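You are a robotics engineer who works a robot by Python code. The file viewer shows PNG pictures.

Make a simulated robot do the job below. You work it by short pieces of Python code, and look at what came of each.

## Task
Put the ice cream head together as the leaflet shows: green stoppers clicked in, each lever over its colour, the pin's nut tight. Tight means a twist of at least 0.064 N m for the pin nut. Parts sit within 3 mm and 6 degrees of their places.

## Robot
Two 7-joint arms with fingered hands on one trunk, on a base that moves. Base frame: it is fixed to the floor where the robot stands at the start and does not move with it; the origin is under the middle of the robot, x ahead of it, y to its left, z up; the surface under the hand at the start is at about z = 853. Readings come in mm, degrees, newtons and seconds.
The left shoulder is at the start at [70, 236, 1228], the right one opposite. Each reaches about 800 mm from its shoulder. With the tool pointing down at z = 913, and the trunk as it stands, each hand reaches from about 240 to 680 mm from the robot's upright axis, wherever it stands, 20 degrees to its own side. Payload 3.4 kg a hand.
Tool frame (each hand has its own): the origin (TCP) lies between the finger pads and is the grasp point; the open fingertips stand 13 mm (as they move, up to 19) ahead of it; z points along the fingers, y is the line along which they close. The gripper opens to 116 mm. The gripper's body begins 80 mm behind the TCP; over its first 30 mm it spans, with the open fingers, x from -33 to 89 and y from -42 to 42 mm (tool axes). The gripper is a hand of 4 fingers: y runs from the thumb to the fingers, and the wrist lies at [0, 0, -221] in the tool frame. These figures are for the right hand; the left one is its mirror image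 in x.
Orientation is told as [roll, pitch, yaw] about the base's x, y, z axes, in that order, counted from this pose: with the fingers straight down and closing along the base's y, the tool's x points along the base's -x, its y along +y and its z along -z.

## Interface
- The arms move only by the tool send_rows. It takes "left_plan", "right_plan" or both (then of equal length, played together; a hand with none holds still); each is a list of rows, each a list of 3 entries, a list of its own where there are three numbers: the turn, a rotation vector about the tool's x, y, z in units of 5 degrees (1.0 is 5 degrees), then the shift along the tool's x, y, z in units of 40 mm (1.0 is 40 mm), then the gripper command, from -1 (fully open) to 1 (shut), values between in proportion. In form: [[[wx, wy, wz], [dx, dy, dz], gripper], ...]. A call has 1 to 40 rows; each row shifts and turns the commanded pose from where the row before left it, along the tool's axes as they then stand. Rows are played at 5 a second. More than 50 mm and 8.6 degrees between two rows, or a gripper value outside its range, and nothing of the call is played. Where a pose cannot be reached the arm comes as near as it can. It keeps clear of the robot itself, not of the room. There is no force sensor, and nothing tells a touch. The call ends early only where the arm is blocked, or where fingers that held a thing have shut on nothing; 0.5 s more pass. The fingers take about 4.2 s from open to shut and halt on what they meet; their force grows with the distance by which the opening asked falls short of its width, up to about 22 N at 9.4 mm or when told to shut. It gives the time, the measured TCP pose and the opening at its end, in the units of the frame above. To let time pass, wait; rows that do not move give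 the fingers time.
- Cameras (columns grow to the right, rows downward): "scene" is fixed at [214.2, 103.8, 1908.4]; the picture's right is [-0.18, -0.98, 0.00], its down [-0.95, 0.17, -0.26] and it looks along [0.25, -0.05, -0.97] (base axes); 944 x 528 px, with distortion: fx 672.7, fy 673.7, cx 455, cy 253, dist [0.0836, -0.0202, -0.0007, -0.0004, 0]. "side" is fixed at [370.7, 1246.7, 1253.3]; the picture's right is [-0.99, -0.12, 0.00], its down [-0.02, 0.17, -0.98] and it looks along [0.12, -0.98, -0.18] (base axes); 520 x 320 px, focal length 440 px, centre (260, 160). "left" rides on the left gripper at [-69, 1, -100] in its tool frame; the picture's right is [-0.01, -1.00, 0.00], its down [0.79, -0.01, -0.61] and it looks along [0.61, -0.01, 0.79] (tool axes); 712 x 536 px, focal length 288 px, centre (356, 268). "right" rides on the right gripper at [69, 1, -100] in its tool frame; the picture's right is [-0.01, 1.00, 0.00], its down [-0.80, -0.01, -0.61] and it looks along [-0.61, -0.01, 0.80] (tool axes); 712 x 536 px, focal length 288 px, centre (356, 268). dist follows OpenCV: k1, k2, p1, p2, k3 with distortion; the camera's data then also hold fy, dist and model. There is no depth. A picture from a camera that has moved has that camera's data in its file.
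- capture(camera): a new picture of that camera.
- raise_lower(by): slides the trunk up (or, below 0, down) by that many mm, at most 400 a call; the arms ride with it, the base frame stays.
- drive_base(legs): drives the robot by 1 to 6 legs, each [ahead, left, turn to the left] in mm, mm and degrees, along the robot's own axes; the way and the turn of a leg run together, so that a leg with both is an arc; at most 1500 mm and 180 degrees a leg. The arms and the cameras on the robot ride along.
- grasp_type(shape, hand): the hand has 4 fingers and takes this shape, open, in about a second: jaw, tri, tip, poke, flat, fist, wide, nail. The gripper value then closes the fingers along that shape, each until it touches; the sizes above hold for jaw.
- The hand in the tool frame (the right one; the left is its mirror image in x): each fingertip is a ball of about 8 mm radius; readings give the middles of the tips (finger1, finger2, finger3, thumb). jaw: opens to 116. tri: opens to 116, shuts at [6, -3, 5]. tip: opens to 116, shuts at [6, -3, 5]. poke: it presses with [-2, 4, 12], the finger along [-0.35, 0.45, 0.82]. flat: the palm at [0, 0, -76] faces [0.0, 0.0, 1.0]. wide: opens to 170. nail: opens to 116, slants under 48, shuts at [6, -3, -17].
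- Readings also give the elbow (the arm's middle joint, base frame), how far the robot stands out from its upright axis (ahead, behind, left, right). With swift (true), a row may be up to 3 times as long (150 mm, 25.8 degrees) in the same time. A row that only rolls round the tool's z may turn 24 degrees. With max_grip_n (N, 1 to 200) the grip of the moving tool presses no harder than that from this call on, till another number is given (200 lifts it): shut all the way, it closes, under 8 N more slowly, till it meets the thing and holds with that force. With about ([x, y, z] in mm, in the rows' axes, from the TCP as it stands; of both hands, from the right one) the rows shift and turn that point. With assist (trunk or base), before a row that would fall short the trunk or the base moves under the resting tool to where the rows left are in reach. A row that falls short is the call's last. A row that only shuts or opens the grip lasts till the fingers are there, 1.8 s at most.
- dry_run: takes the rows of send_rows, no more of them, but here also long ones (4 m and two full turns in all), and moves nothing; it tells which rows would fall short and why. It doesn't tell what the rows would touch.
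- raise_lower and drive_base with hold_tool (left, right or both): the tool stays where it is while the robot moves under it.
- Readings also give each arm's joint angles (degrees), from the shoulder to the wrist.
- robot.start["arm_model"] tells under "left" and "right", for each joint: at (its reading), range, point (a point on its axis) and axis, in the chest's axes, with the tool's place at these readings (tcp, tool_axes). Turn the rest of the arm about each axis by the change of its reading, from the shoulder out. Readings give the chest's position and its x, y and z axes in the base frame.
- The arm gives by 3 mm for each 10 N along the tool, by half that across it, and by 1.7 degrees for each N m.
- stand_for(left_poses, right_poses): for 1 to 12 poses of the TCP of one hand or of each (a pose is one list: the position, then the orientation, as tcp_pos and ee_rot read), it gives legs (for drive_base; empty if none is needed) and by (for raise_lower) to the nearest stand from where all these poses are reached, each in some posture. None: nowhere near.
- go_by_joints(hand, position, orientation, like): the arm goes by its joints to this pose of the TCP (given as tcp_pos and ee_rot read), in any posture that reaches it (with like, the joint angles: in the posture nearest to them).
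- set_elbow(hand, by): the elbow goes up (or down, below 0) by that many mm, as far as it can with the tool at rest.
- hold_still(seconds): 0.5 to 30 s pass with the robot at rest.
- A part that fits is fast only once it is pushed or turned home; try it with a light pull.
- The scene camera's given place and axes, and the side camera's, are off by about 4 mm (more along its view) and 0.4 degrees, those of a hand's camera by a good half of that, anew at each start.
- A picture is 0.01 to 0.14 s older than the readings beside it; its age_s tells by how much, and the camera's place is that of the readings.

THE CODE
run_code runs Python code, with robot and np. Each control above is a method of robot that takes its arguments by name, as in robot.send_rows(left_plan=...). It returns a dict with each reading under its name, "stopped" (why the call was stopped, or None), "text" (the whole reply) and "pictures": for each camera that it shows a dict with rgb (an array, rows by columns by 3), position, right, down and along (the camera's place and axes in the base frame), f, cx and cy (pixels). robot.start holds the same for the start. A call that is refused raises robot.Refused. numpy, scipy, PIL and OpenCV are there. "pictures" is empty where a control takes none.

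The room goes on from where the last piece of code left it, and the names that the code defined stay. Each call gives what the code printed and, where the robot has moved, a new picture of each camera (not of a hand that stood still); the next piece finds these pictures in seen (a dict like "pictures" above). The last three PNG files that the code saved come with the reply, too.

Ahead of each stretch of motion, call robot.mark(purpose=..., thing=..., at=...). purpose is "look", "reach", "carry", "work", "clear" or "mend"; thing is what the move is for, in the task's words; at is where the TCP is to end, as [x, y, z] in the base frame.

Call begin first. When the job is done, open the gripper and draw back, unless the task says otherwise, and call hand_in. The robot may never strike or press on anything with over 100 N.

Request:
begin()

```text
The code runs in /workdir/runs/start0.
clock: 0.0
left_tcp_pos: [408.5, 354.2, 1209.9]
left_ee_rot: [-0.2, 0.0, 0.0]
left_finger_gap: 115.9
left_shape: jaw
left_fingertips: [[-18.7, 65.8, 5.4], [18.9, 66.1, 5.2], [19.3, -65.7, 4.7], [-19.1, -65.7, 4.8]]
left_joint angles: [-4.6, 131.5, 16.7, 101.7, -47.6, 90.0, -70.3]
left_elbow: [110.4, 437.3, 1414.9]
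right_tcp_pos: [346.3, -41.4, 1200.9]
right_ee_rot: [0.0, 0.0, 0.0]
right_finger_gap: 115.9
right_shape: jaw
right_fingertips: [[19.1, 65.5, 5.3], [-19.3, 66.3, 5.1], [-18.4, -66.0, 4.1], [18.8, -65.5, 5.1]]
right_joint angles: [146.0, 24.1, -111.1, 107.8, -40.5, 82.9, 160.6]
right_elbow: [222.0, -322.8, 1438.1]
trunk travel left (down, up): [-735.0, 205.0]
robot x, y, heading: [0.7, 0.0, 0.1]
stands out: [504.0, 263.0, 512.0, 387.0]
chest position: [2.8, 1.3, 1227.4]
chest axes: [[1.0, 0.0, -0.002], [0.0, 1.0, -0.0009], [0.002, 0.0009, 1.0]]
at 0 s; pictures: scene, right, left, side
```

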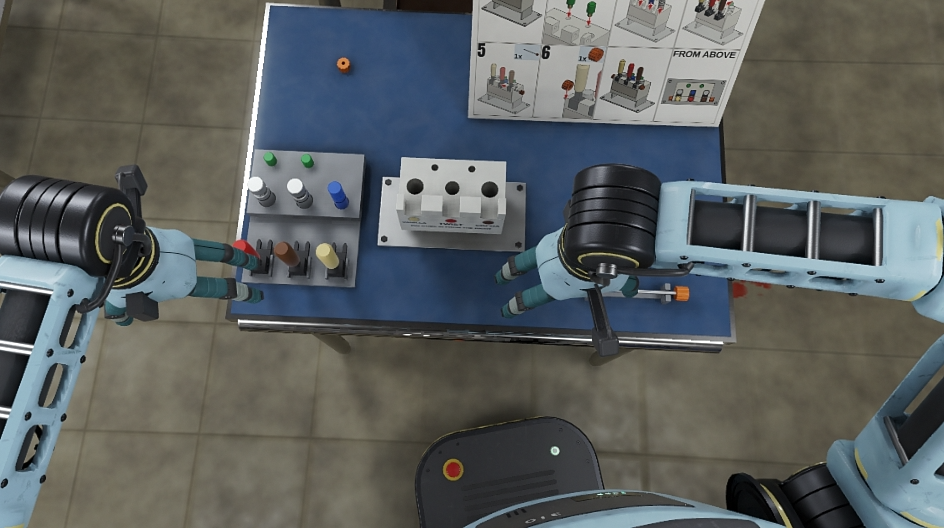

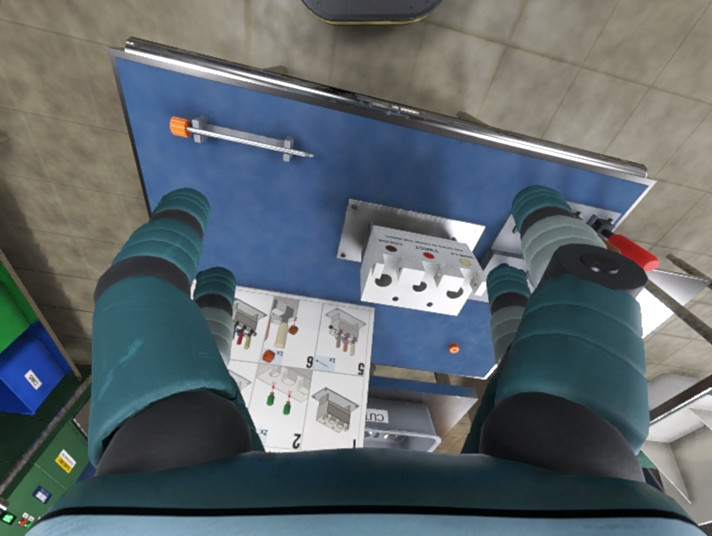

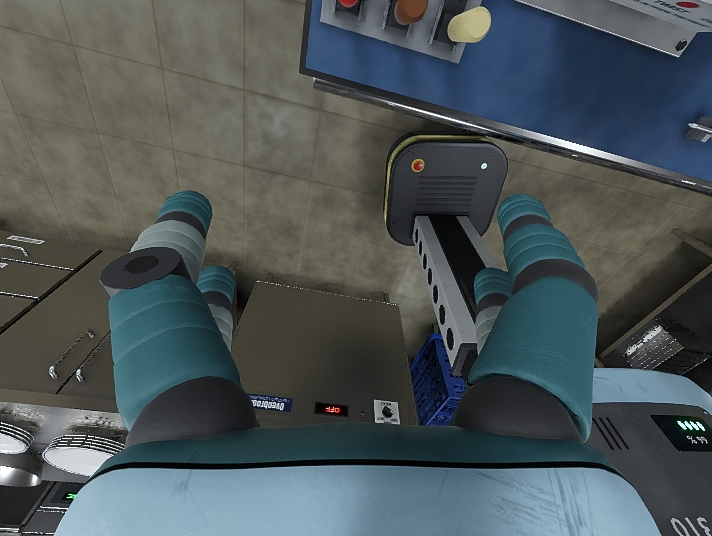

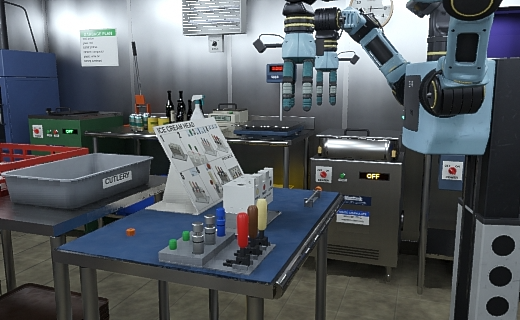

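```python
from PIL import Image
import cv2, json
print(robot.start.keys())
print(robot.start["arm_model"])
P=robot.start["pictures"]
for k,v in P.items():
    print(k,{a:b for a,b in v.items() if a!='rgb'})
def crop(pic,box,s,name):
    im=Image.fromarray(pic['rgb'] if isinstance(pic,dict) else pic).crop(box)
    im=im.resize((int(im.width*s),int(im.height*s)),Image.BICUBIC); im.save(name)
crop(P['scene'],(460,0,780,135),4,'a.png')
crop(P['scene'],(220,130,540,300),4,'b.png')
crop(P['right'],(220,180,500,460),4,'c.png')
```

```text
dict_keys(['stopped', 'text', 'clock', 'left_tcp_pos', 'left_ee_rot', 'left_finger_gap', 'left_shape', 'left_fingertips', 'left_joint angles', 'left_elbow', 'right_tcp_pos', 'right_ee_rot', 'right_finger_gap', 'right_shape', 'right_fingertips', 'right_joint angles', 'right_elbow', 'trunk travel left (down, up)', 'robot x, y, heading', 'stands out', 'chest position', 'chest axes', 'pictures', 'arm_model'])
{'left': {'at': [-4.64, 131.48, 16.68, 101.66, -47.63, 89.95, -70.27], 'range': [[-66.0, 170.0], [-23.0, 147.0], [-147.0, 147.0], [2.0, 144.0], [-164.0, 164.0], [-115.0, 115.0], [-172.0, 172.0]], 'point': [[67.5, 168.0, 0.4], [67.5, 234.9, 0.4], [71.8, 296.3, 54.7], [109.7, 434.2, 185.2], [208.2, 421.3, 204.8], [402.5, 351.7, 205.2], [402.7, 351.7, 150.2]], 'axis': [[0.0, -1.0, -0.0009], [0.9969, 0.0001, -0.0789], [-0.0523, -0.7486, -0.661], [0.2295, 0.6352, -0.7375], [-0.9413, 0.3376, -0.0022], [0.3376, 0.9413, 0.0019], [-0.0034, -0.0008, 1.0]], 'slides': [False, False, False, False, False, False, False], 'tcp': [403.2, 351.8, -16.2], 'tool_axes': [[-1.0, -0.0001, -0.0034], [-0.0001, 1.0, 0.0008], [0.0034, 0.0008, -1.0]]}, 'right': {'at': [146.0, 24.07, -111.09, 107.75, -40.49, 82.92, 160.58], 'range': [[-66.0, 170.0], [-23.0, 147.0], [-147.0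, 147.0], [2.0, 144.0], [-164.0, 164.0], [-115.0, 115.0], [-172.0, 172.0]], 'point': [[67.5, -170.4, 0.1], [67.5, -237.3, 0.0], [109.3, -270.8, 62.2], [221.4, -324.6, 210.5], [271.9, -237.4, 220.5], [340.3, -44.3, 195.7], [340.5, -44.2, 140.7]], 'axis': [[0.0, -1.0, -0.0009], [0.8301, 0.0005, -0.5576], [0.5091, -0.4086, 0.7575], [-0.6927, 0.3279, 0.6424], [0.3313, 0.9358, -0.1204], [-0.9428, 0.3334, -0.0029], [0.0037, 0.0018, -1.0]], 'slides': [False, False, False, False, False, False, False], 'tcp': [341.1, -43.9, -25.7], 'tool_axes': [[-1.0, 0.001, -0.0037], [0.001, 1.0, 0.0018], [0.0037, 0.0018, -1.0]]}}
scene {'position': array([ 214.2,  103.8, 1908.4]), 'right': array([-0.1791, -0.9838,  0.    ]), 'down': array([-0.9512,  0.1731, -0.2556]), 'along': array([ 0.2514, -0.0458, -0.9668]), 'f': 672.7, 'cx': 455.0, 'cy': 253.0, 'fy': 673.7, 'dist': array([ 0.0836, -0.0202, -0.0007, -0.0004,  0.    ]), 'model': 'radial', 'age_s': 0.104}
right {'position': array([ 277.2,  -40.8, 1300.1]), 'right': array([ 9.900e-03,  9.999e-01, -6.000e-04]), 'down': array([ 0.796 , -0.0076,  0.6052]), 'along': array([ 0.6052, -0.0066, -0.7961]), 'f': 288.3, 'cx': 356.0, 'cy': 268.0, 'age_s': 0.126}
left {'position': array([ 478.9,  355.6, 1309.1]), 'right': array([ 1.02e-02, -1.00e+00,  8.00e-04]), 'down': array([-0.7947, -0.0076,  0.6071]), 'along': array([-0.6069, -0.0068, -0.7947]), 'f': 288.3, 'cx': 356.0, 'cy': 268.0, 'age_s': 0.121}
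side {'position': array([ 370.7, 1246.7, 1253.3]), 'right': array([-0.9923, -0.1242,  0.    ]), 'down': array([-0.0219,  0.1746, -0.9844]), 'along': array([ 0.1223, -0.9768, -0.1759]), 'f': 439.6, 'cx': 260.0, 'cy': 160.0, 'age_s': 0.115}
at 0 s; pictures: a.png, b.png, c.png
```

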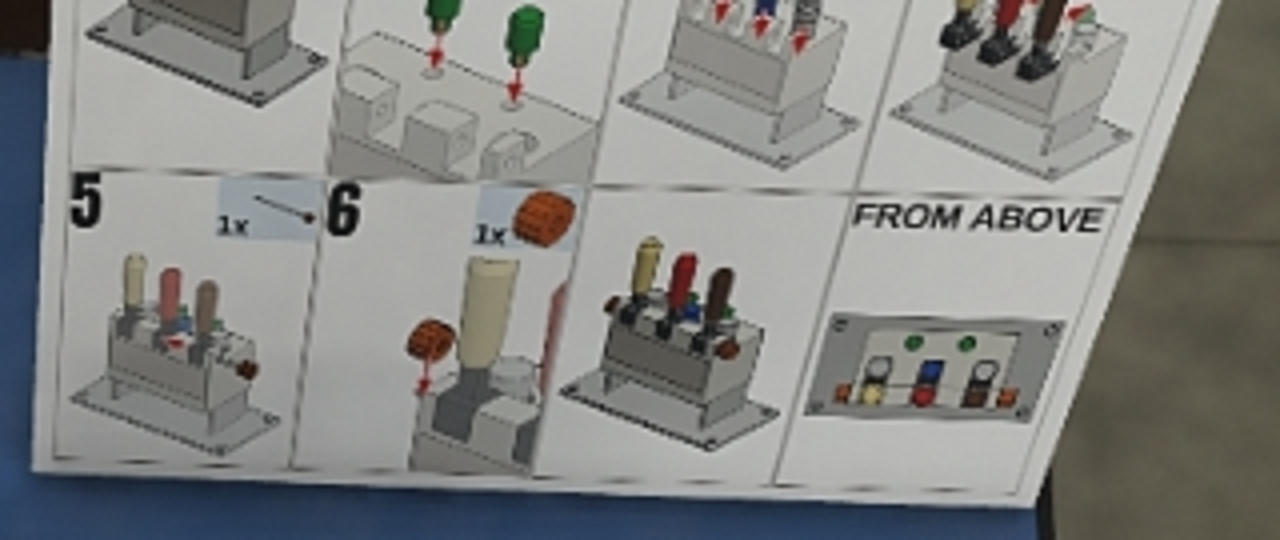

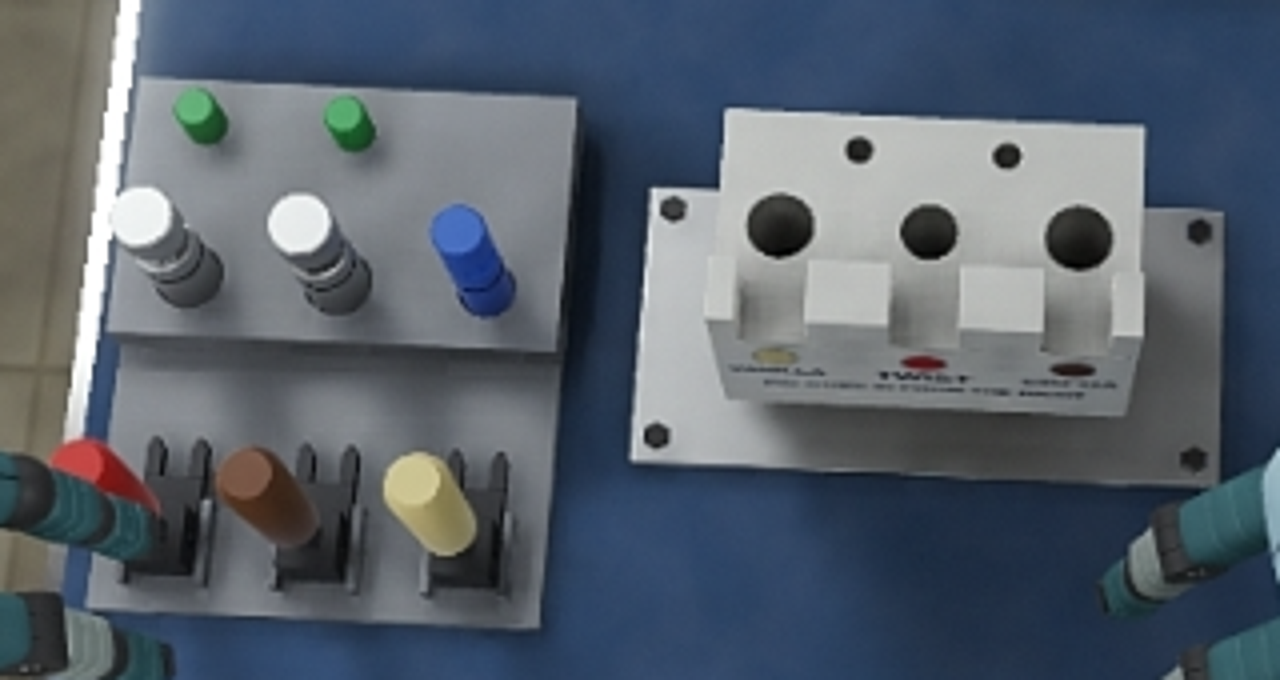

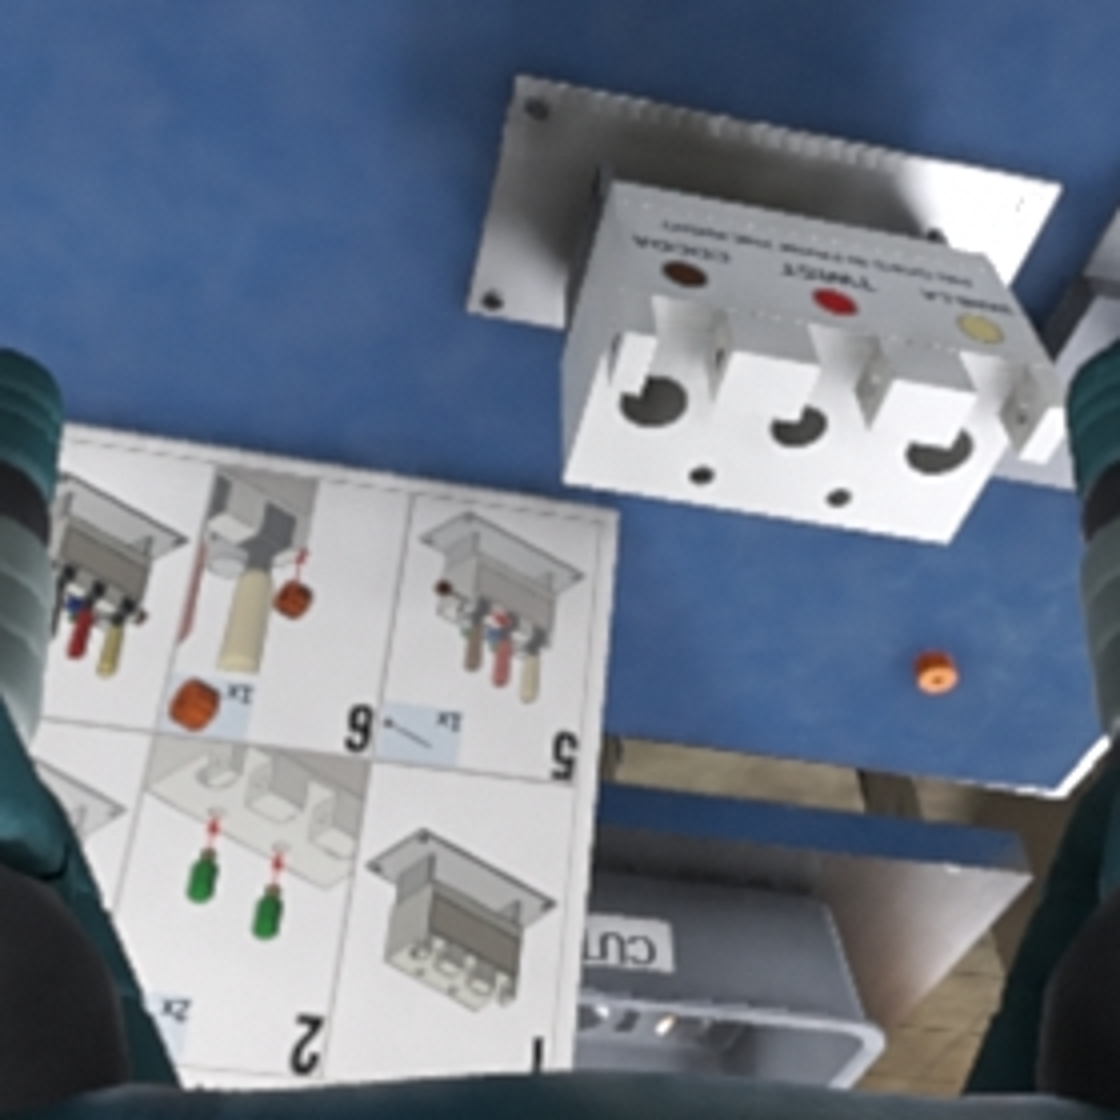

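```python
import time
def avg(cam,n=8):
    ps=[robot.capture(camera=cam)['pictures'][cam] for _ in range(n)]
    p=dict(ps[0]); p['rgb']=np.mean([q['rgb'].astype(float) for q in ps],0).round().astype(np.uint8)
    return p
S0={c:avg(c) for c in ['scene','side','left','right']}
crop(S0['side'],(140,160,290,290),8,'a.png')
crop(S0['side'],(140,100,280,230),8,'b.png')
crop(S0['left'],(290,0,712,200),3,'c.png')
print(robot.capture(camera='side')['text'])
```

```text
taken
at 0 s; pictures: a.png, b.png, c.png
```

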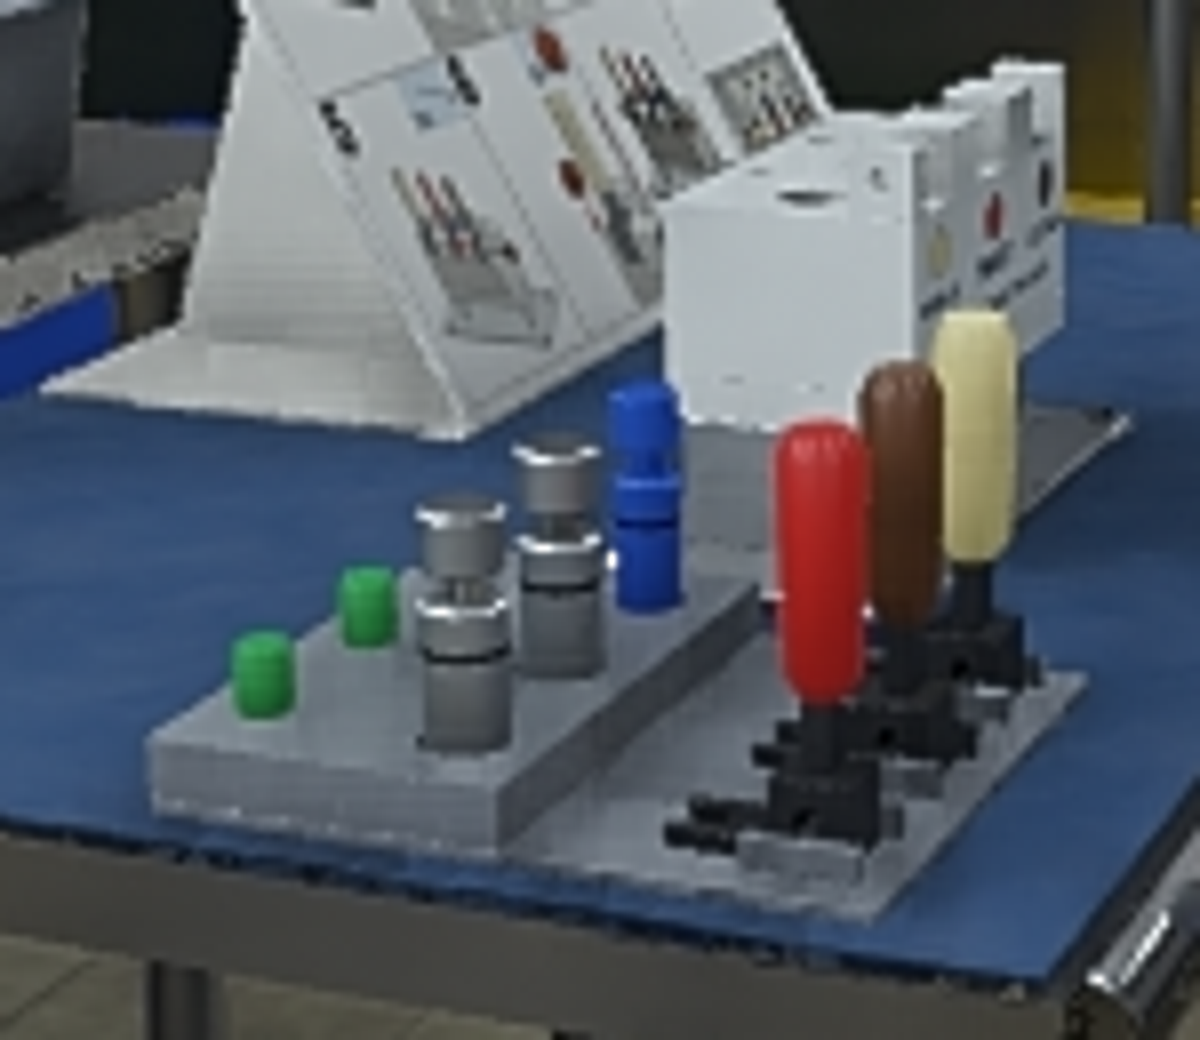

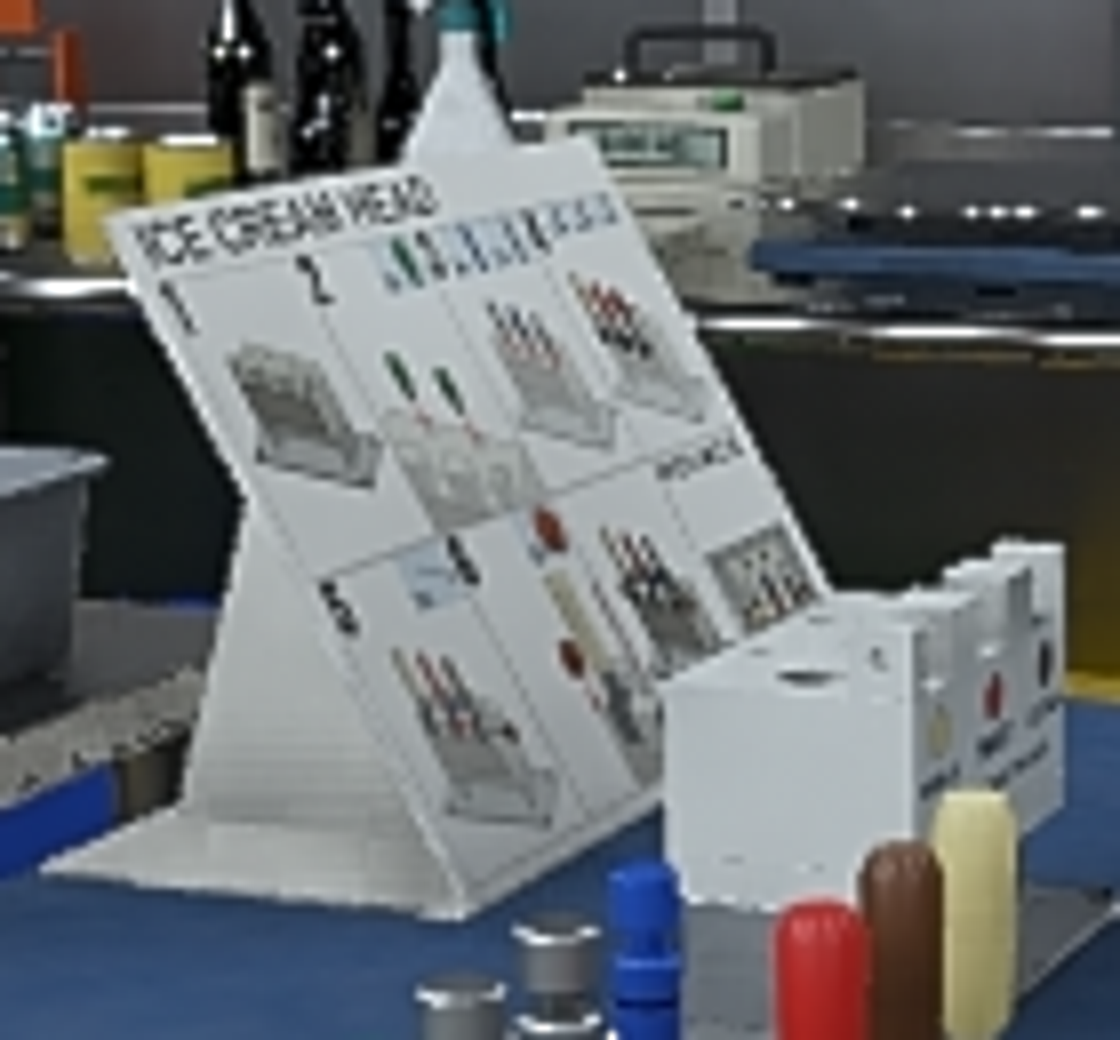

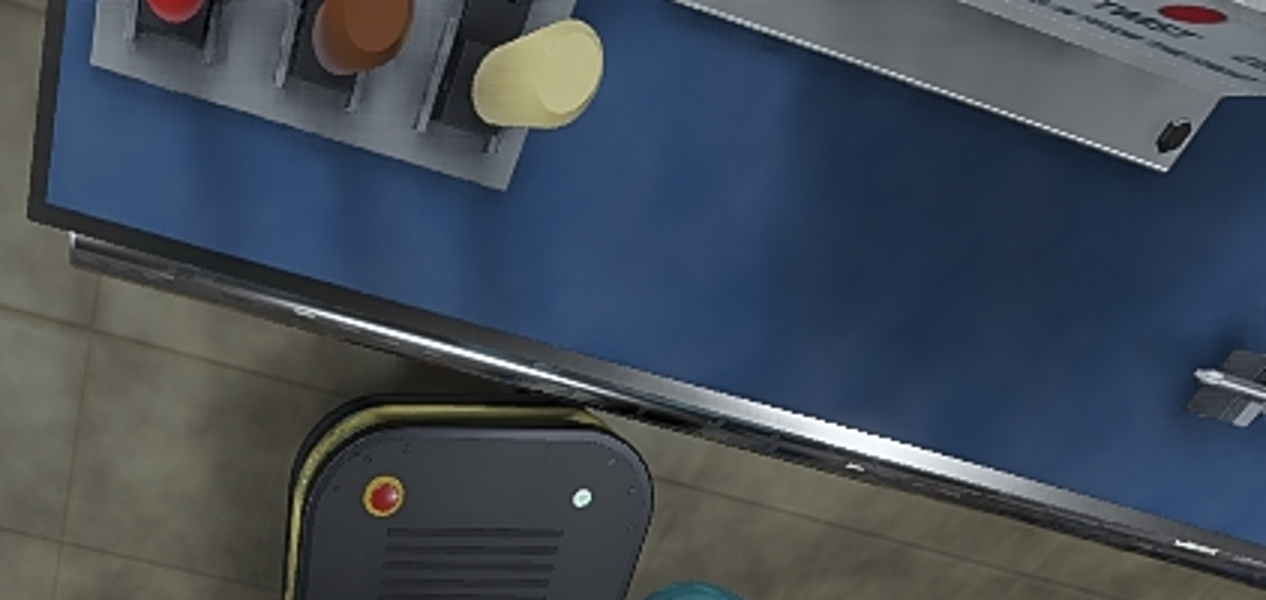

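```python
from PIL import ImageDraw
from scipy.spatial.transform import Rotation as Rot
from scipy.optimize import least_squares
np.set_printoptions(precision=2,suppress=True,linewidth=160)
def camR(p):
    M=np.array([p['right'],p['down'],p['along']],float); u,s,vt=np.linalg.svd(M); return u@vt
def ray(p,uv):
    fx=p['f']; fy=p.get('fy',fx)
    if 'dist' in p:
        K=np.array([[fx,0,p['cx']],[0,fy,p['cy']],[0,0,1.]])
        x,y=cv2.undistortPoints(np.array([[uv]],float),K,np.array(p['dist']))[0,0]
    else: x,y=(uv[0]-p['cx'])/fx,(uv[1]-p['cy'])/fy
    d=camR(p).T@np.array([x,y,1.]); return np.array(p['position'],float),d/np.linalg.norm(d)
def proj(p,X):
    X=np.atleast_2d(np.array(X,float)); c=(X-p['position'])@camR(p).T
    x,y=c[:,0]/c[:,2],c[:,1]/c[:,2]
    if 'dist' in p:
        k1,k2,p1,p2,k3=p['dist']; r2=x*x+y*y; k=1+k1*r2+k2*r2**2+k3*r2**3
        x,y=x*k+2*p1*x*y+p2*(r2+2*x*x), y*k+p1*(r2+2*y*y)+2*p2*x*y
    return np.squeeze(np.c_[p['f']*x+p['cx'],p.get('fy',p['f'])*y+p['cy']])
def onz(p,uv,z):
    o,d=ray(p,uv); return o+d*(z-o[2])/d[2]
def tri(*obs):
    A=np.zeros((3,3));b=np.zeros(3);rs=[]
    for p,uv in obs:
        o,d=ray(p,uv); M=np.eye(3)-np.outer(d,d); A+=M;b+=M@o;rs.append((o,M))
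    X=np.linalg.solve(A,b); return X,np.array([np.linalg.norm(M@(X-o)) for o,M in rs])
def zoom(p,box,s,name=None,step=10,pts=None,lines=None,gain=1.0,gamma=1.0):
    a=p['rgb'].astype(float)/255
    a=np.clip(a**gamma*gain,0,1)
    im=Image.fromarray((a*255).astype(np.uint8)).crop(box); im=im.resize((int(im.width*s),int(im.height*s)),Image.BICUBIC)
    d=ImageDraw.Draw(im,'RGBA')
    if step:
      for x in range((box[0]//step+1)*step,box[2],step):
        d.line([((x-box[0])*s,0),((x-box[0])*s,8)],fill=(255,255,0,255)); d.text(((x-box[0])*s+2,8),str(x),fill=(255,255,0))
      for y in range((box[1]//step+1)*step,box[3],step):
        d.line([(0,(y-box[1])*s),(8,(y-box[1])*s)],fill=(255,255,0,255)); d.text((10,(y-box[1])*s-5),str(y),fill=(255,255,0))
    f=lambda q:((q[0]-box[0])*s,(q[1]-box[1])*s)
    if pts is not None:
        for q in np.atleast_2d(proj(p,pts)):
            x,y=f(q); d.ellipse([x-2,y-2,x+2,y+2],fill=(255,0,255,255))
    if lines is not None:
        for L in lines:
            L=np.array(L,float)
            if (((L-p['position'])@camR(p)[2])<5).any(): continue
            d.line([f(q) for q in proj(p,L)],fill=(255,0,255,200),width=1)
    if name: im.save(name)
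    return im
zoom(S0['scene'],(370,145,535,260),8,'a.png')
zoom(S0['right'],(330,190,495,325),8,'b.png')
zoom(S0['scene'],(225,140,375,295),8,'c.png')
```

```text
at 0 s; pictures: a.png, b.png, c.png
```

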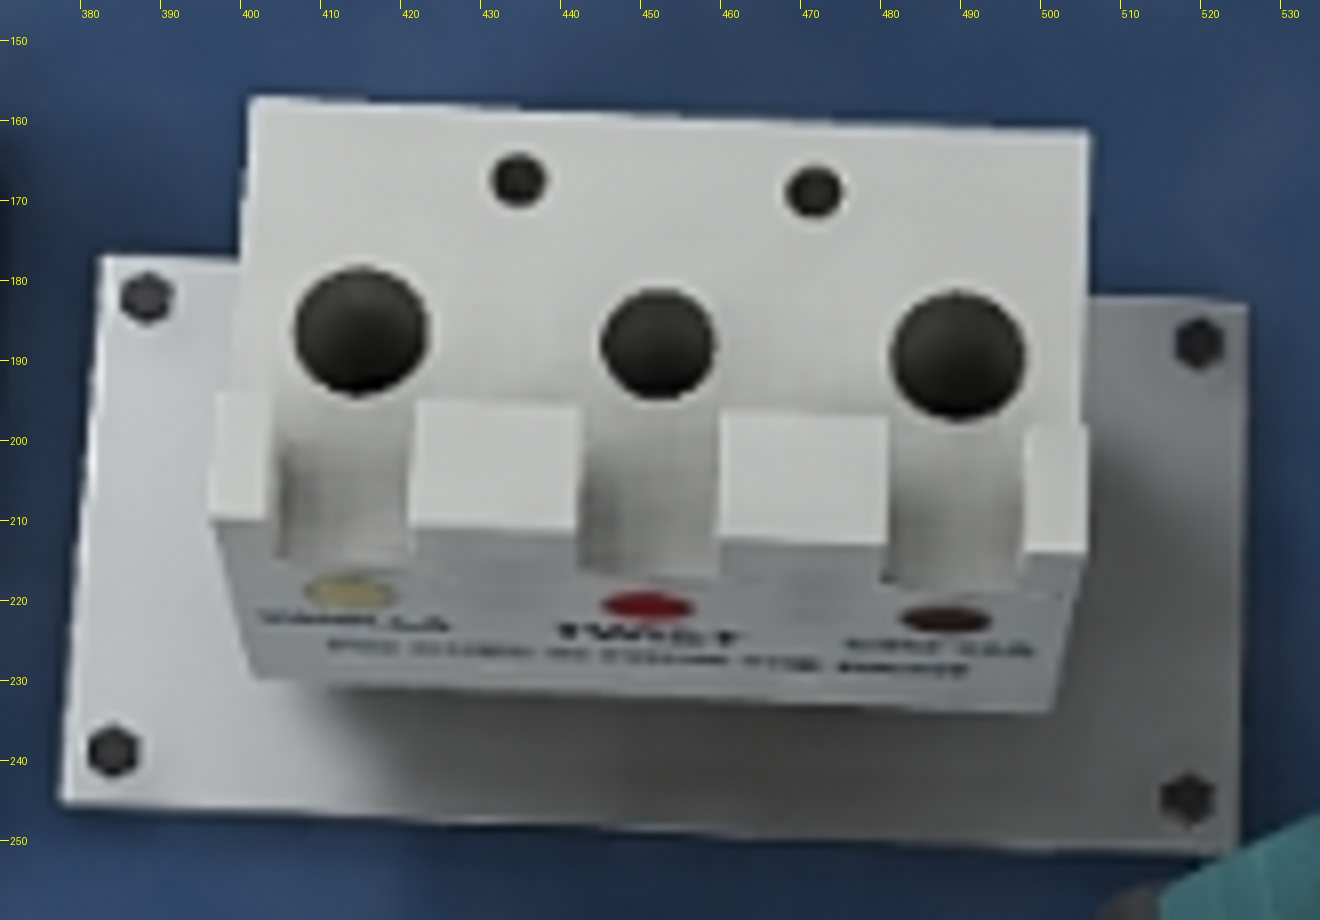

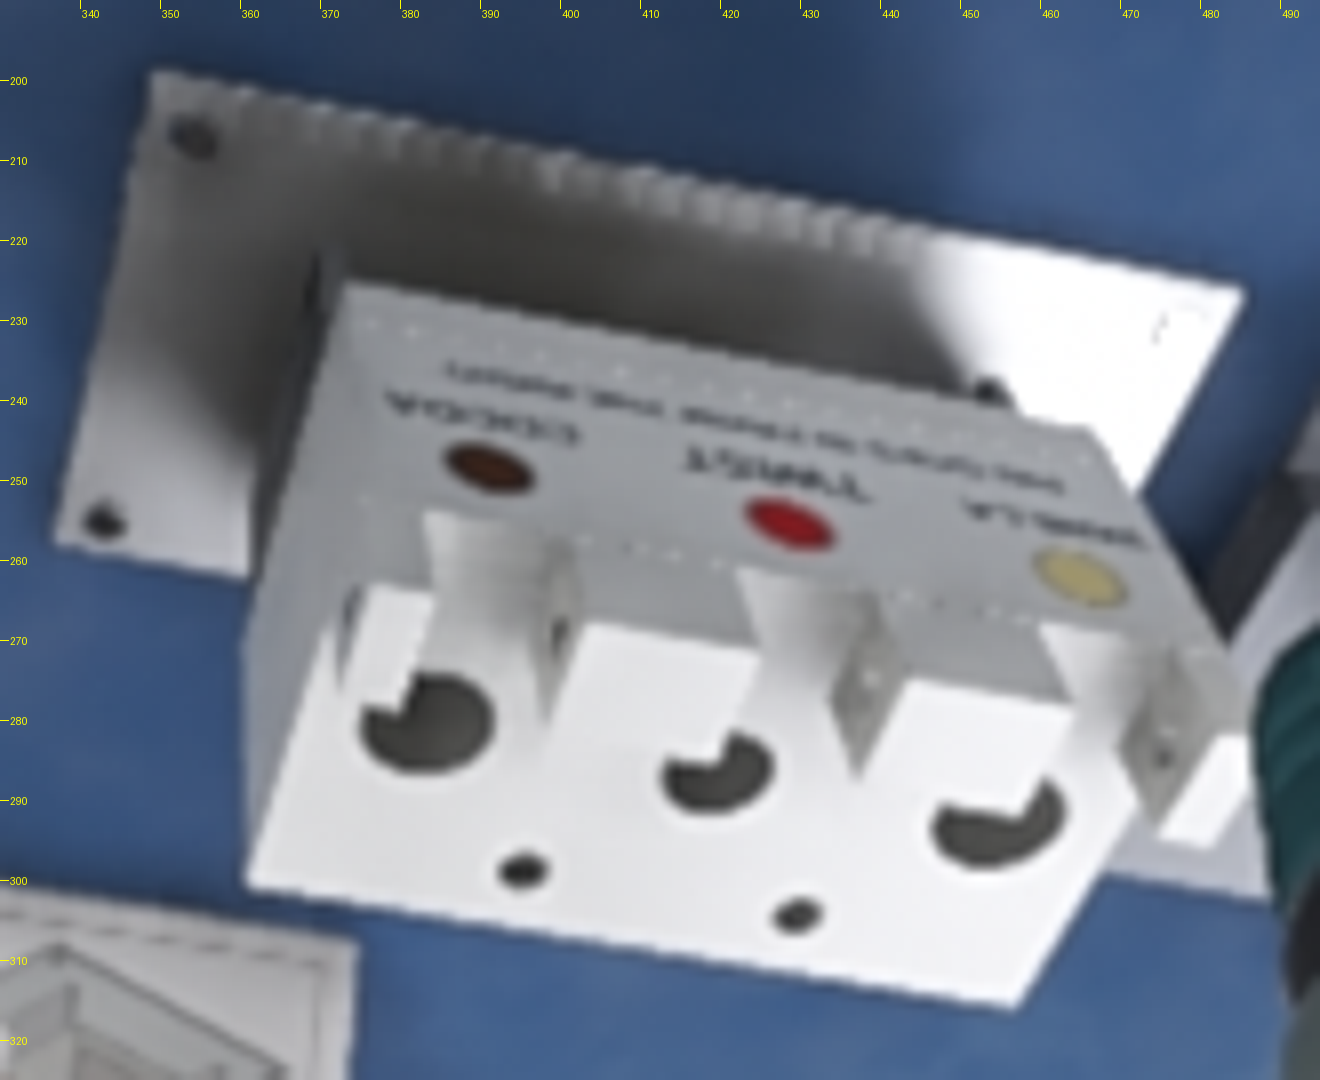

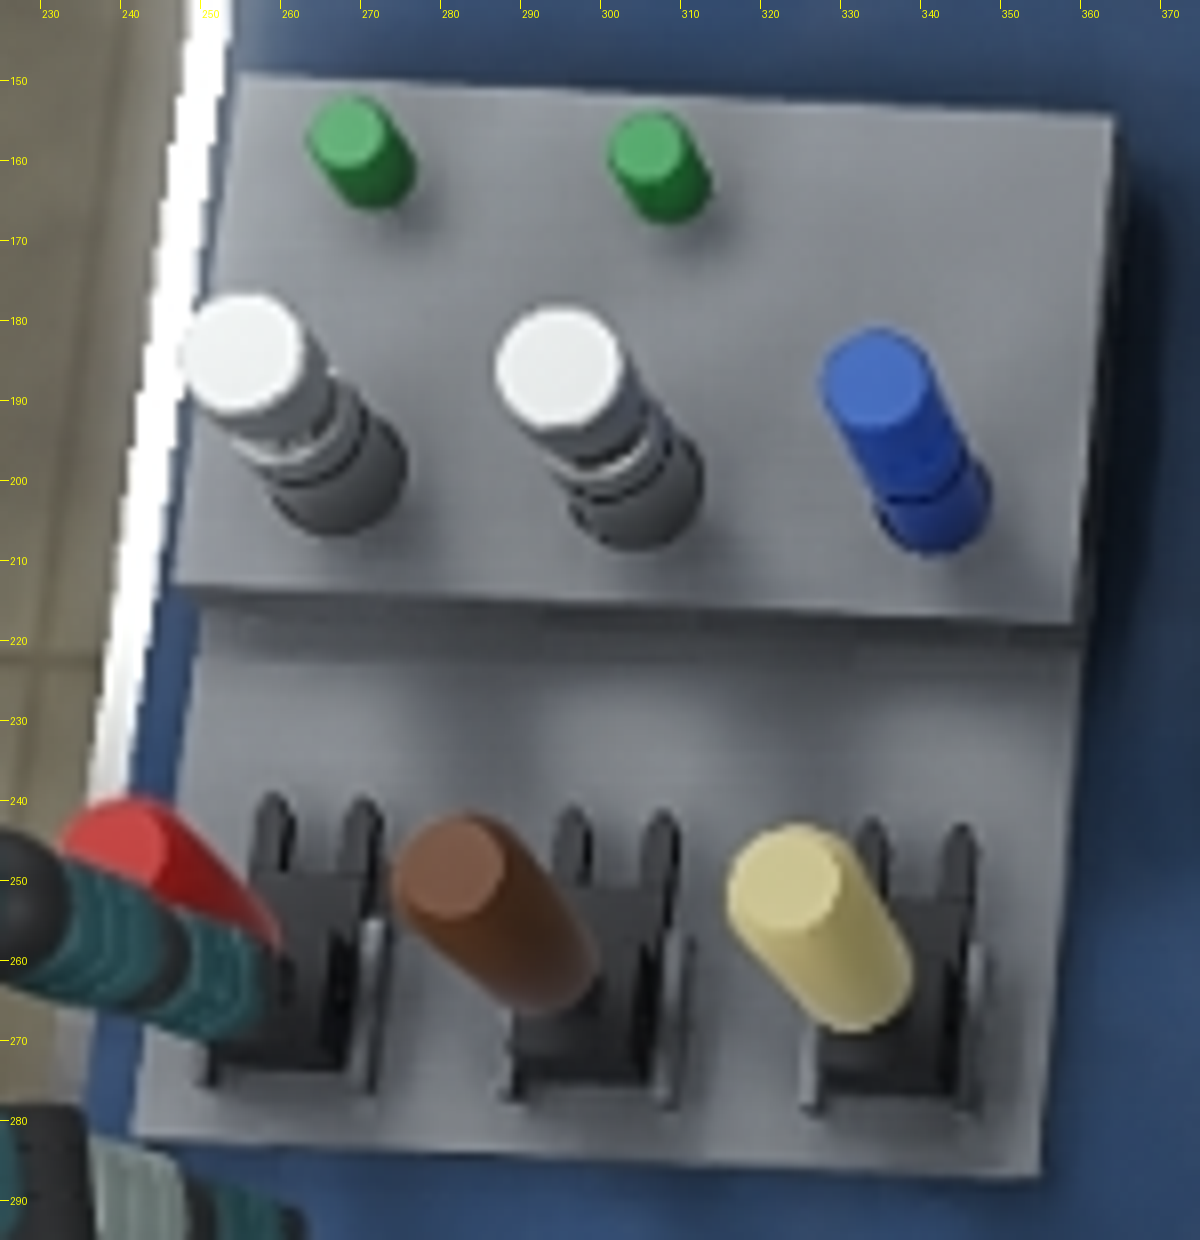

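```python
sc,sd,r0,l0=S0['scene'],S0['side'],S0['right'],S0['left']
A=lambda x,y:(370+x/8,145+y/8); B=lambda x,y:(330+x/8,190+y/8); C=lambda x,y:(225+x/8,140+y/8); D=lambda x,y:(140+x/8,160+y/8); E=lambda x,y:(290+x/3,y/3)
obs={
'sL':[(sc,A(518,180)),(r0,B(797,916))],
'sR':[(sc,A(814,192)),(r0,B(523,871))],
'backL':[(sc,A(250,96)),(r0,B(1017,1010)),(sd,D(665,208))],
'backR':[(sc,A(1090,130)),(r0,B(246,886))],
'lugRfrontR':[(sc,A(1086,552)),(r0,B(372,584)),(sd,D(1064,63))],
'lugLfrontL':[(sc,A(210,519)),(sd,D(913,152))],
'lug2FL':[(sc,A(410,526)),(r0,B(1074,708))],
'lug2FR':[(sc,A(577,532)),(r0,B(908,680))],
'lug3FL':[(sc,A(720,538)),(r0,B(760,652))],
'lug3FR':[(sc,A(887,545)),(r0,B(586,622))],
'red':[(sc,A(647,606)),(r0,B(790,524)),(sd,D(993,215))],
'brown':[(sc,A(946,619)),(r0,B(490,468)),(sd,D(1045,183))],
'van':[(sc,A(350,593)),(r0,B(1080,577)),(sd,D(938,250))],
'plateFR':[(sc,A(1240,854)),(r0,B(152,70)),(l0,E(1166,170))],
'plateFL':[(sc,A(60,803)),(r0,B(1246,289))],
'plateBR':[(sc,A(1247,303)),(r0,B(55,543))],
'boltFR':[(sc,A(1188,799)),(r0,B(194,138)),(l0,E(1174,135))],
'g1top':[(sc,C(347,133)),(sd,D(264,640))],
'g2top':[(sc,C(648,147)),(sd,D(368,575))],
'w1top':[(sc,C(243,353)),(sd,D(462,507))],
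'w2top':[(sc,C(559,367)),(sd,D(556,445))],
'btop':[(sc,C(875,378)),(sd,D(645,388))],
'redtop':[(sc,C(115,848)),(sd,D(823,427))],
'brtop':[(sc,C(452,868)),(sd,D(902,366))],
'vtop':[(sc,C(787,880)),(sd,D(975,314)),(l0,E(568,68))],
'trayFR':[(sc,C(1040,1175)),(sd,D(1087,676)),(l0,E(506,190))],
'trayFL':[(sc,C(133,1135)),(sd,D(872,915)),(l0,E(91,63))],
'trayBL':[(sc,C(240,73)),(sd,D(147,738))],
'trayML':[(sc,C(175,585)),(sd,D(497,787))],
'trayMR':[(sc,C(1073,623)),(sd,D(757,582))],
'nut':[(sc,(343.5,64.5)),(r0,(454.2,349.5)),(sd,(131,230))],
}
for k,v in obs.items(): print(k,*tri(*v))
zoom(r0,(160,100,330,180),8,'a.png')
zoom(sc,(600,270,710,320),10,'b.png')
zoom(sd,(290,175,335,220),16,'c.png')
```

```text
sL [585.89  66.63 987.02] [0.57 0.57]
sR [573.94  13.95 986.91] [0.71 0.71]
backL [614.58 114.1  979.07] [2.3  4.19 3.71]
backR [576.43 -37.71 987.77] [0.87 0.87]
lugRfrontR [ 492.14  -18.33 1004.17] [1.33 2.18 2.18]
lugLfrontL [ 526.38  131.39 1001.64] [0.57 0.57]
lug2FL [ 516.31   97.08 1010.18] [0.28 0.28]
lug2FR [ 509.56   68.63 1011.17] [0.44 0.44]
lug3FL [ 504.13   44.23 1010.61] [0.53 0.53]
lug3FR [ 497.43   15.81 1011.2 ] [0.6 0.6]
red [509.    57.87 964.47] [1.58 2.24 1.74]
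brown [496.66   4.29 964.02] [1.59 2.45 2.16]
van [521.07 111.22 964.87] [1.68 2.16 1.55]
plateFR [472.58 -56.4  853.56] [2.93 2.02 1.52]
plateFL [517.82 174.67 870.87] [0.84 0.84]
plateBR [578.88 -79.55 872.95] [0.84 0.84]
boltFR [484.65 -47.62 858.65] [3.07 2.13 1.17]
g1top [687.38 321.54 896.56] [0.42 0.42]
g2top [674.2  263.13 896.16] [0.47 0.47]
w1top [624.41 335.66 943.45] [0.49 0.49]
w2top [611.48 277.82 943.79] [0.23 0.23]
btop [597.97 219.44 944.71] [0.73 0.73]
redtop [519.7  359.41 977.98] [1.36 1.36]
brtop [506.07 301.61 978.45] [0.67 0.67]
vtop [494.5  245.28 977.7 ] [1.44 2.99 3.64]
trayFR [461.8  221.86 857.37] [1.38 2.35 3.23]
trayFL [501.92 396.47 857.26] [1.29 1.68 2.45]
trayBL [714.11 345.88 875.4 ] [0.4 0.4]
trayML [606.7  370.38 876.48] [0.11 0.11]
trayMR [567.54 196.03 874.96] [0.36 0.36]
nut [847.75 185.02 868.43] [2.78 3.61 2.09]
at 0 s; pictures: a.png, b.png, c.png
```

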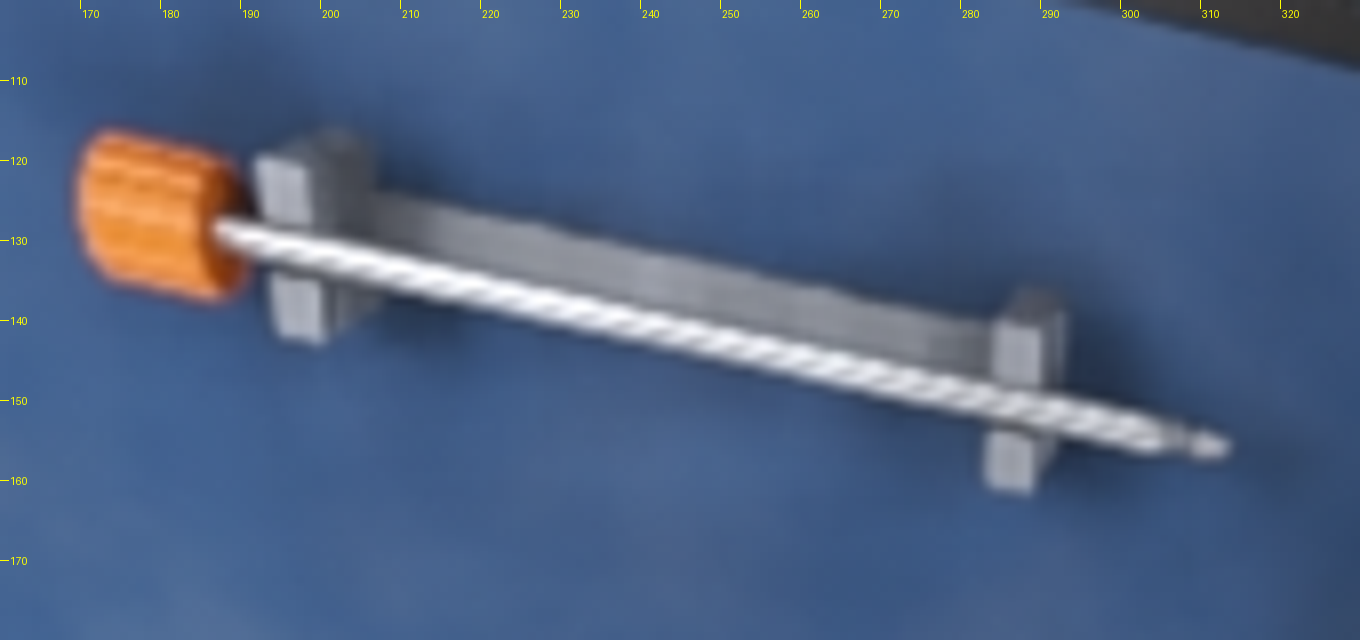

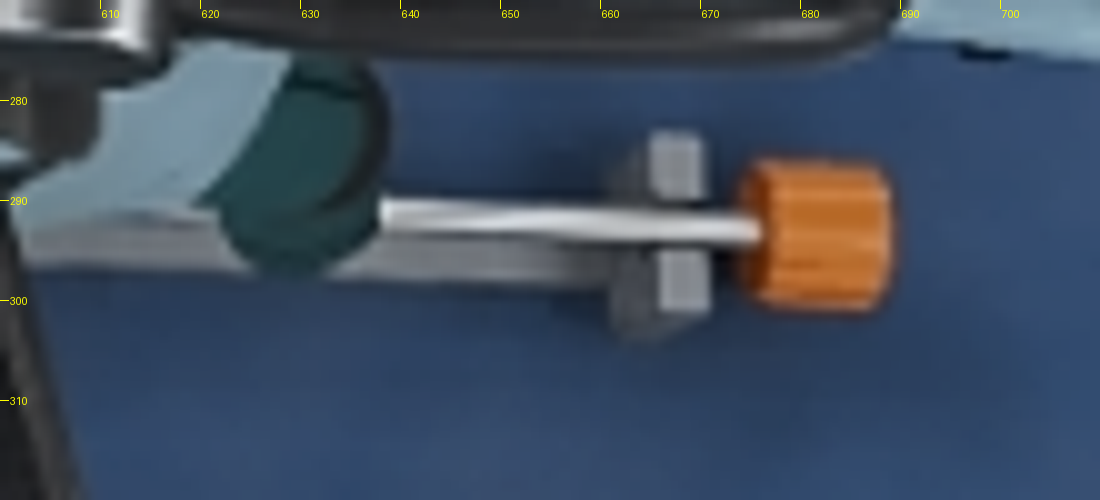

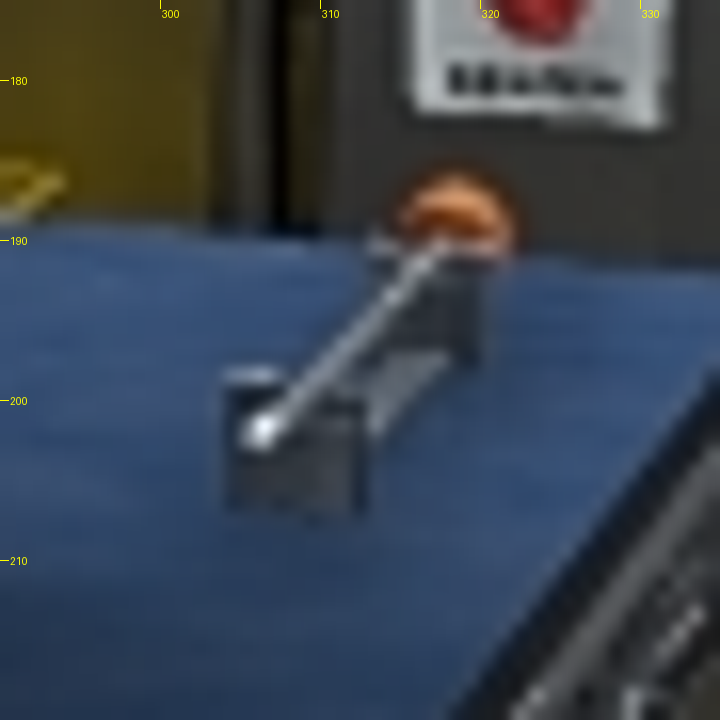

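```python
R0=np.diag([-1.,1,-1])
def Rt(rpy): return Rot.from_euler('xyz',rpy,degrees=True).as_matrix()@R0
def rpy(R): return Rot.from_matrix(R@R0.T).as_euler('xyz',degrees=True)
for k in S0: S0[k]['cam']=k
CAL={k:np.zeros(6) for k in S0}
def corr(p,c=None):
    c=CAL[p['cam']] if c is None else c
    M=camR(p); q=dict(p); q['position']=np.array(p['position'])+M.T@c[:3]
    M2=(M.T@Rot.from_rotvec(np.radians(c[3:])).as_matrix()).T
    q['right'],q['down'],q['along']=M2; return q
F=lambda x,y:(160+x/8,100+y/8); G=lambda x,y:(600+x/10,270+y/10); H=lambda x,y:(290+x/16,175+y/16)
obs['pinroot']=[(sc,G(762,231)),(r0,F(216,229)),(sd,H(443,243))]
obs['pintip']=[(r0,F(1230,448)),(sd,H(258,433)),(l0,E(1196,374))]
obs['cr1']=[(sc,G(684,281)),(r0,F(285,190))]
obs['cr2']=[(sc,G(677,166)),(r0,F(298,308))]
def BA(obs,zk={}):
    names=list(obs); cams=list(CAL)
    x0=np.r_[np.concatenate([CAL[c] for c in cams]),np.concatenate([tri(*obs[n])[0] for n in names])]
    def f(x):
        c={k:x[6*i:6*i+6] for i,k in enumerate(cams)}; X=x[24:].reshape(-1,3); r=[];cache={}
        for n,Xi in zip(names,X):
            for p,uv in obs[n]:
                if id(p) not in cache: cache[id(p)]=corr(p,c[p['cam']])
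                r+=list((proj(cache[id(p)],Xi)-uv)/0.4)
            if n in zk: r.append((Xi[2]-zk[n][0])/zk[n][1])
        for k in cams:
            s=np.array([3,3,5,.3,.3,.3]) if k in('scene','side') else np.array([1.5,1.5,2,.15,.15,.15])
            r+=list(c[k]/s)
        return np.array(r)
    s=least_squares(f,x0,loss='soft_l1')
    return {k:s.x[6*i:6*i+6] for i,k in enumerate(cams)},dict(zip(names,s.x[24:].reshape(-1,3))),s
cal,X,s=BA(obs,{'trayFR':(856,2),'trayFL':(856,2),'plateFR':(857,2),'plateFL':(857,2),'plateBR':(857,2)})
print(cal,s.cost); CAL.update(cal)
th=np.radians(-12.7); U=np.array([np.cos(th),np.sin(th),0]); V=np.array([-np.sin(th),np.cos(th),0]); Z=np.array([0,0,1.])
for k,v in X.items(): print(k,v,np.array([v@U,v@V]))
c=corr(sc)
for n,uv,z in [('tabFL',(227,319),853),('tabFR',(735,342),853),('railL',(238,330),830),('railR',(722,352),830),('legL',(345,350),0),('legR',(598,362),0),('baseFL',(425,440),250),('baseFR',(580,420),250),('baseF',(500,421),250)]:
    q=onz(c,uv,z); print(n,q,q@U,q@V)
LP=[[687,321,888,0,0,-12.7],[574,14,992,0,0,-12.7],[520,359,960,0,0,-12.7],[494,245,960,0,0,-12.7],[480,10,1090,0,0,-12.7]]
print(robot.stand_for(left_poses=LP)['text'])
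print(robot.stand_for(left_poses=LP+[[848,185,865,0,0,-12.7]],right_poses=[[335,-250,880,0,0,-12.7],[502,-30,992,0,0,-12.7]])['text'])
```

```text
{'scene': array([-0.58,  0.06, -0.57,  0.13, -0.12, -0.17]), 'side': array([-0.82,  0.27, -0.77, -0.07, -0.21, -0.04]), 'left': array([-0.03,  1.17, -0.51,  0.01, -0.  ,  0.06]), 'right': array([-0.28, -0.32,  5.15,  0.09, -0.09, -0.01])} 10.817054009394205
sL [593.65  68.2  976.11] [564.13 197.05]
sR [581.69  14.68 975.85] [564.24 142.2 ]
backL [618.39 114.78 976.98] [578.03 247.92]
backR [584.31 -37.83 976.74] [578.33  91.56]
lugRfrontR [ 496.21  -18.01 1000.59] [488.03  91.52]
lugLfrontL [ 530.16  133.93 1000.02] [487.75 247.21]
lug2FL [522.77  99.   999.96] [488.21 211.51]
lug2FR [ 516.01   70.14 1000.87] [487.96 181.87]
lug3FL [ 510.61   45.38 1000.15] [488.14 156.52]
lug3FR [ 503.94   16.51 1000.58] [487.98 126.9 ]
red [512.79  58.38 960.91] [487.41 169.69]
brown [500.58   4.66 960.65] [487.31 114.6 ]
van [524.79 111.91 961.18] [487.35 224.55]
plateFR [473.06 -55.59 856.09] [473.71  49.77]
plateFL [524.7  178.08 857.23] [472.71 289.08]
plateBR [588.4  -80.78 857.1 ] [591.76  50.55]
boltFR [484.95 -46.91 860.46] [483.4   60.85]
g1top [690.75 325.25 895.61] [602.34 469.16]
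g2top [677.83 266.65 895.05] [602.63 409.14]
w1top [627.59 339.2  942.45] [537.67 468.87]
w2top [614.78 281.13 942.58] [537.94 409.41]
btop [601.7  222.56 943.42] [538.05 349.4 ]
redtop [522.95 362.66 976.98] [430.43 468.76]
brtop [509.2  304.6  977.27] [429.77 409.09]
vtop [496.87 246.49 976.86] [430.52 349.7 ]
trayFR [463.8  223.06 856.69] [403.41 319.57]
trayFL [503.58 398.08 856.31] [403.74 499.05]
trayBL [717.41 349.75 874.57] [622.97 498.91]
trayML [609.63 373.87 875.6 ] [512.52 498.75]
trayMR [571.19 198.96 873.61] [513.48 319.67]
nut [852.74 186.49 864.14] [790.87 369.4 ]
pinroot [ 362.17 -269.71  874.64] [ 412.61 -183.49]
pintip [ 398.81 -102.67  876.62] [411.63 -12.48]
cr1 [ 356.24 -255.48  875.84] [ 403.69 -170.91]
cr2 [ 373.68 -257.9   879.16] [ 421.24 -169.44]
tabFL [449.21 426.94 853.  ] 344.3575266397108 515.2558612855771
tabFR [ 275.16 -345.32  853.  ] 344.343536289627 -276.37514517333165
railL [433.53 418.49 830.  ] 330.9212553718893 503.5643175544276
railR [ 264.72 -330.87  830.  ] 330.98438883572965 -264.57934590090446
legL [492.26 371.98   0.  ] 398.43563923558327 471.10202903938733
legR [ 334.75 -321.61    0.  ] 397.26859068228725 -240.1469057602468
baseFL [212.98 178.6  250.  ] 168.49961244175998 221.05417747027562
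baseFR [ 193.82 -191.87  250.  ] 231.26114494130766 -144.56260466598792
baseF [224.14  -4.27 250.  ] 219.59954999648104 45.1121691113313
legs: [[75.0, 75.0, 0.0], [0.0, 0.0, -30.0]]
by: 0.0
legs: [[150.0, 150.0, 0.0], [0.0, 0.0, -30.0]]
by: -200.0
at 0 s; pictures: scene, side
```

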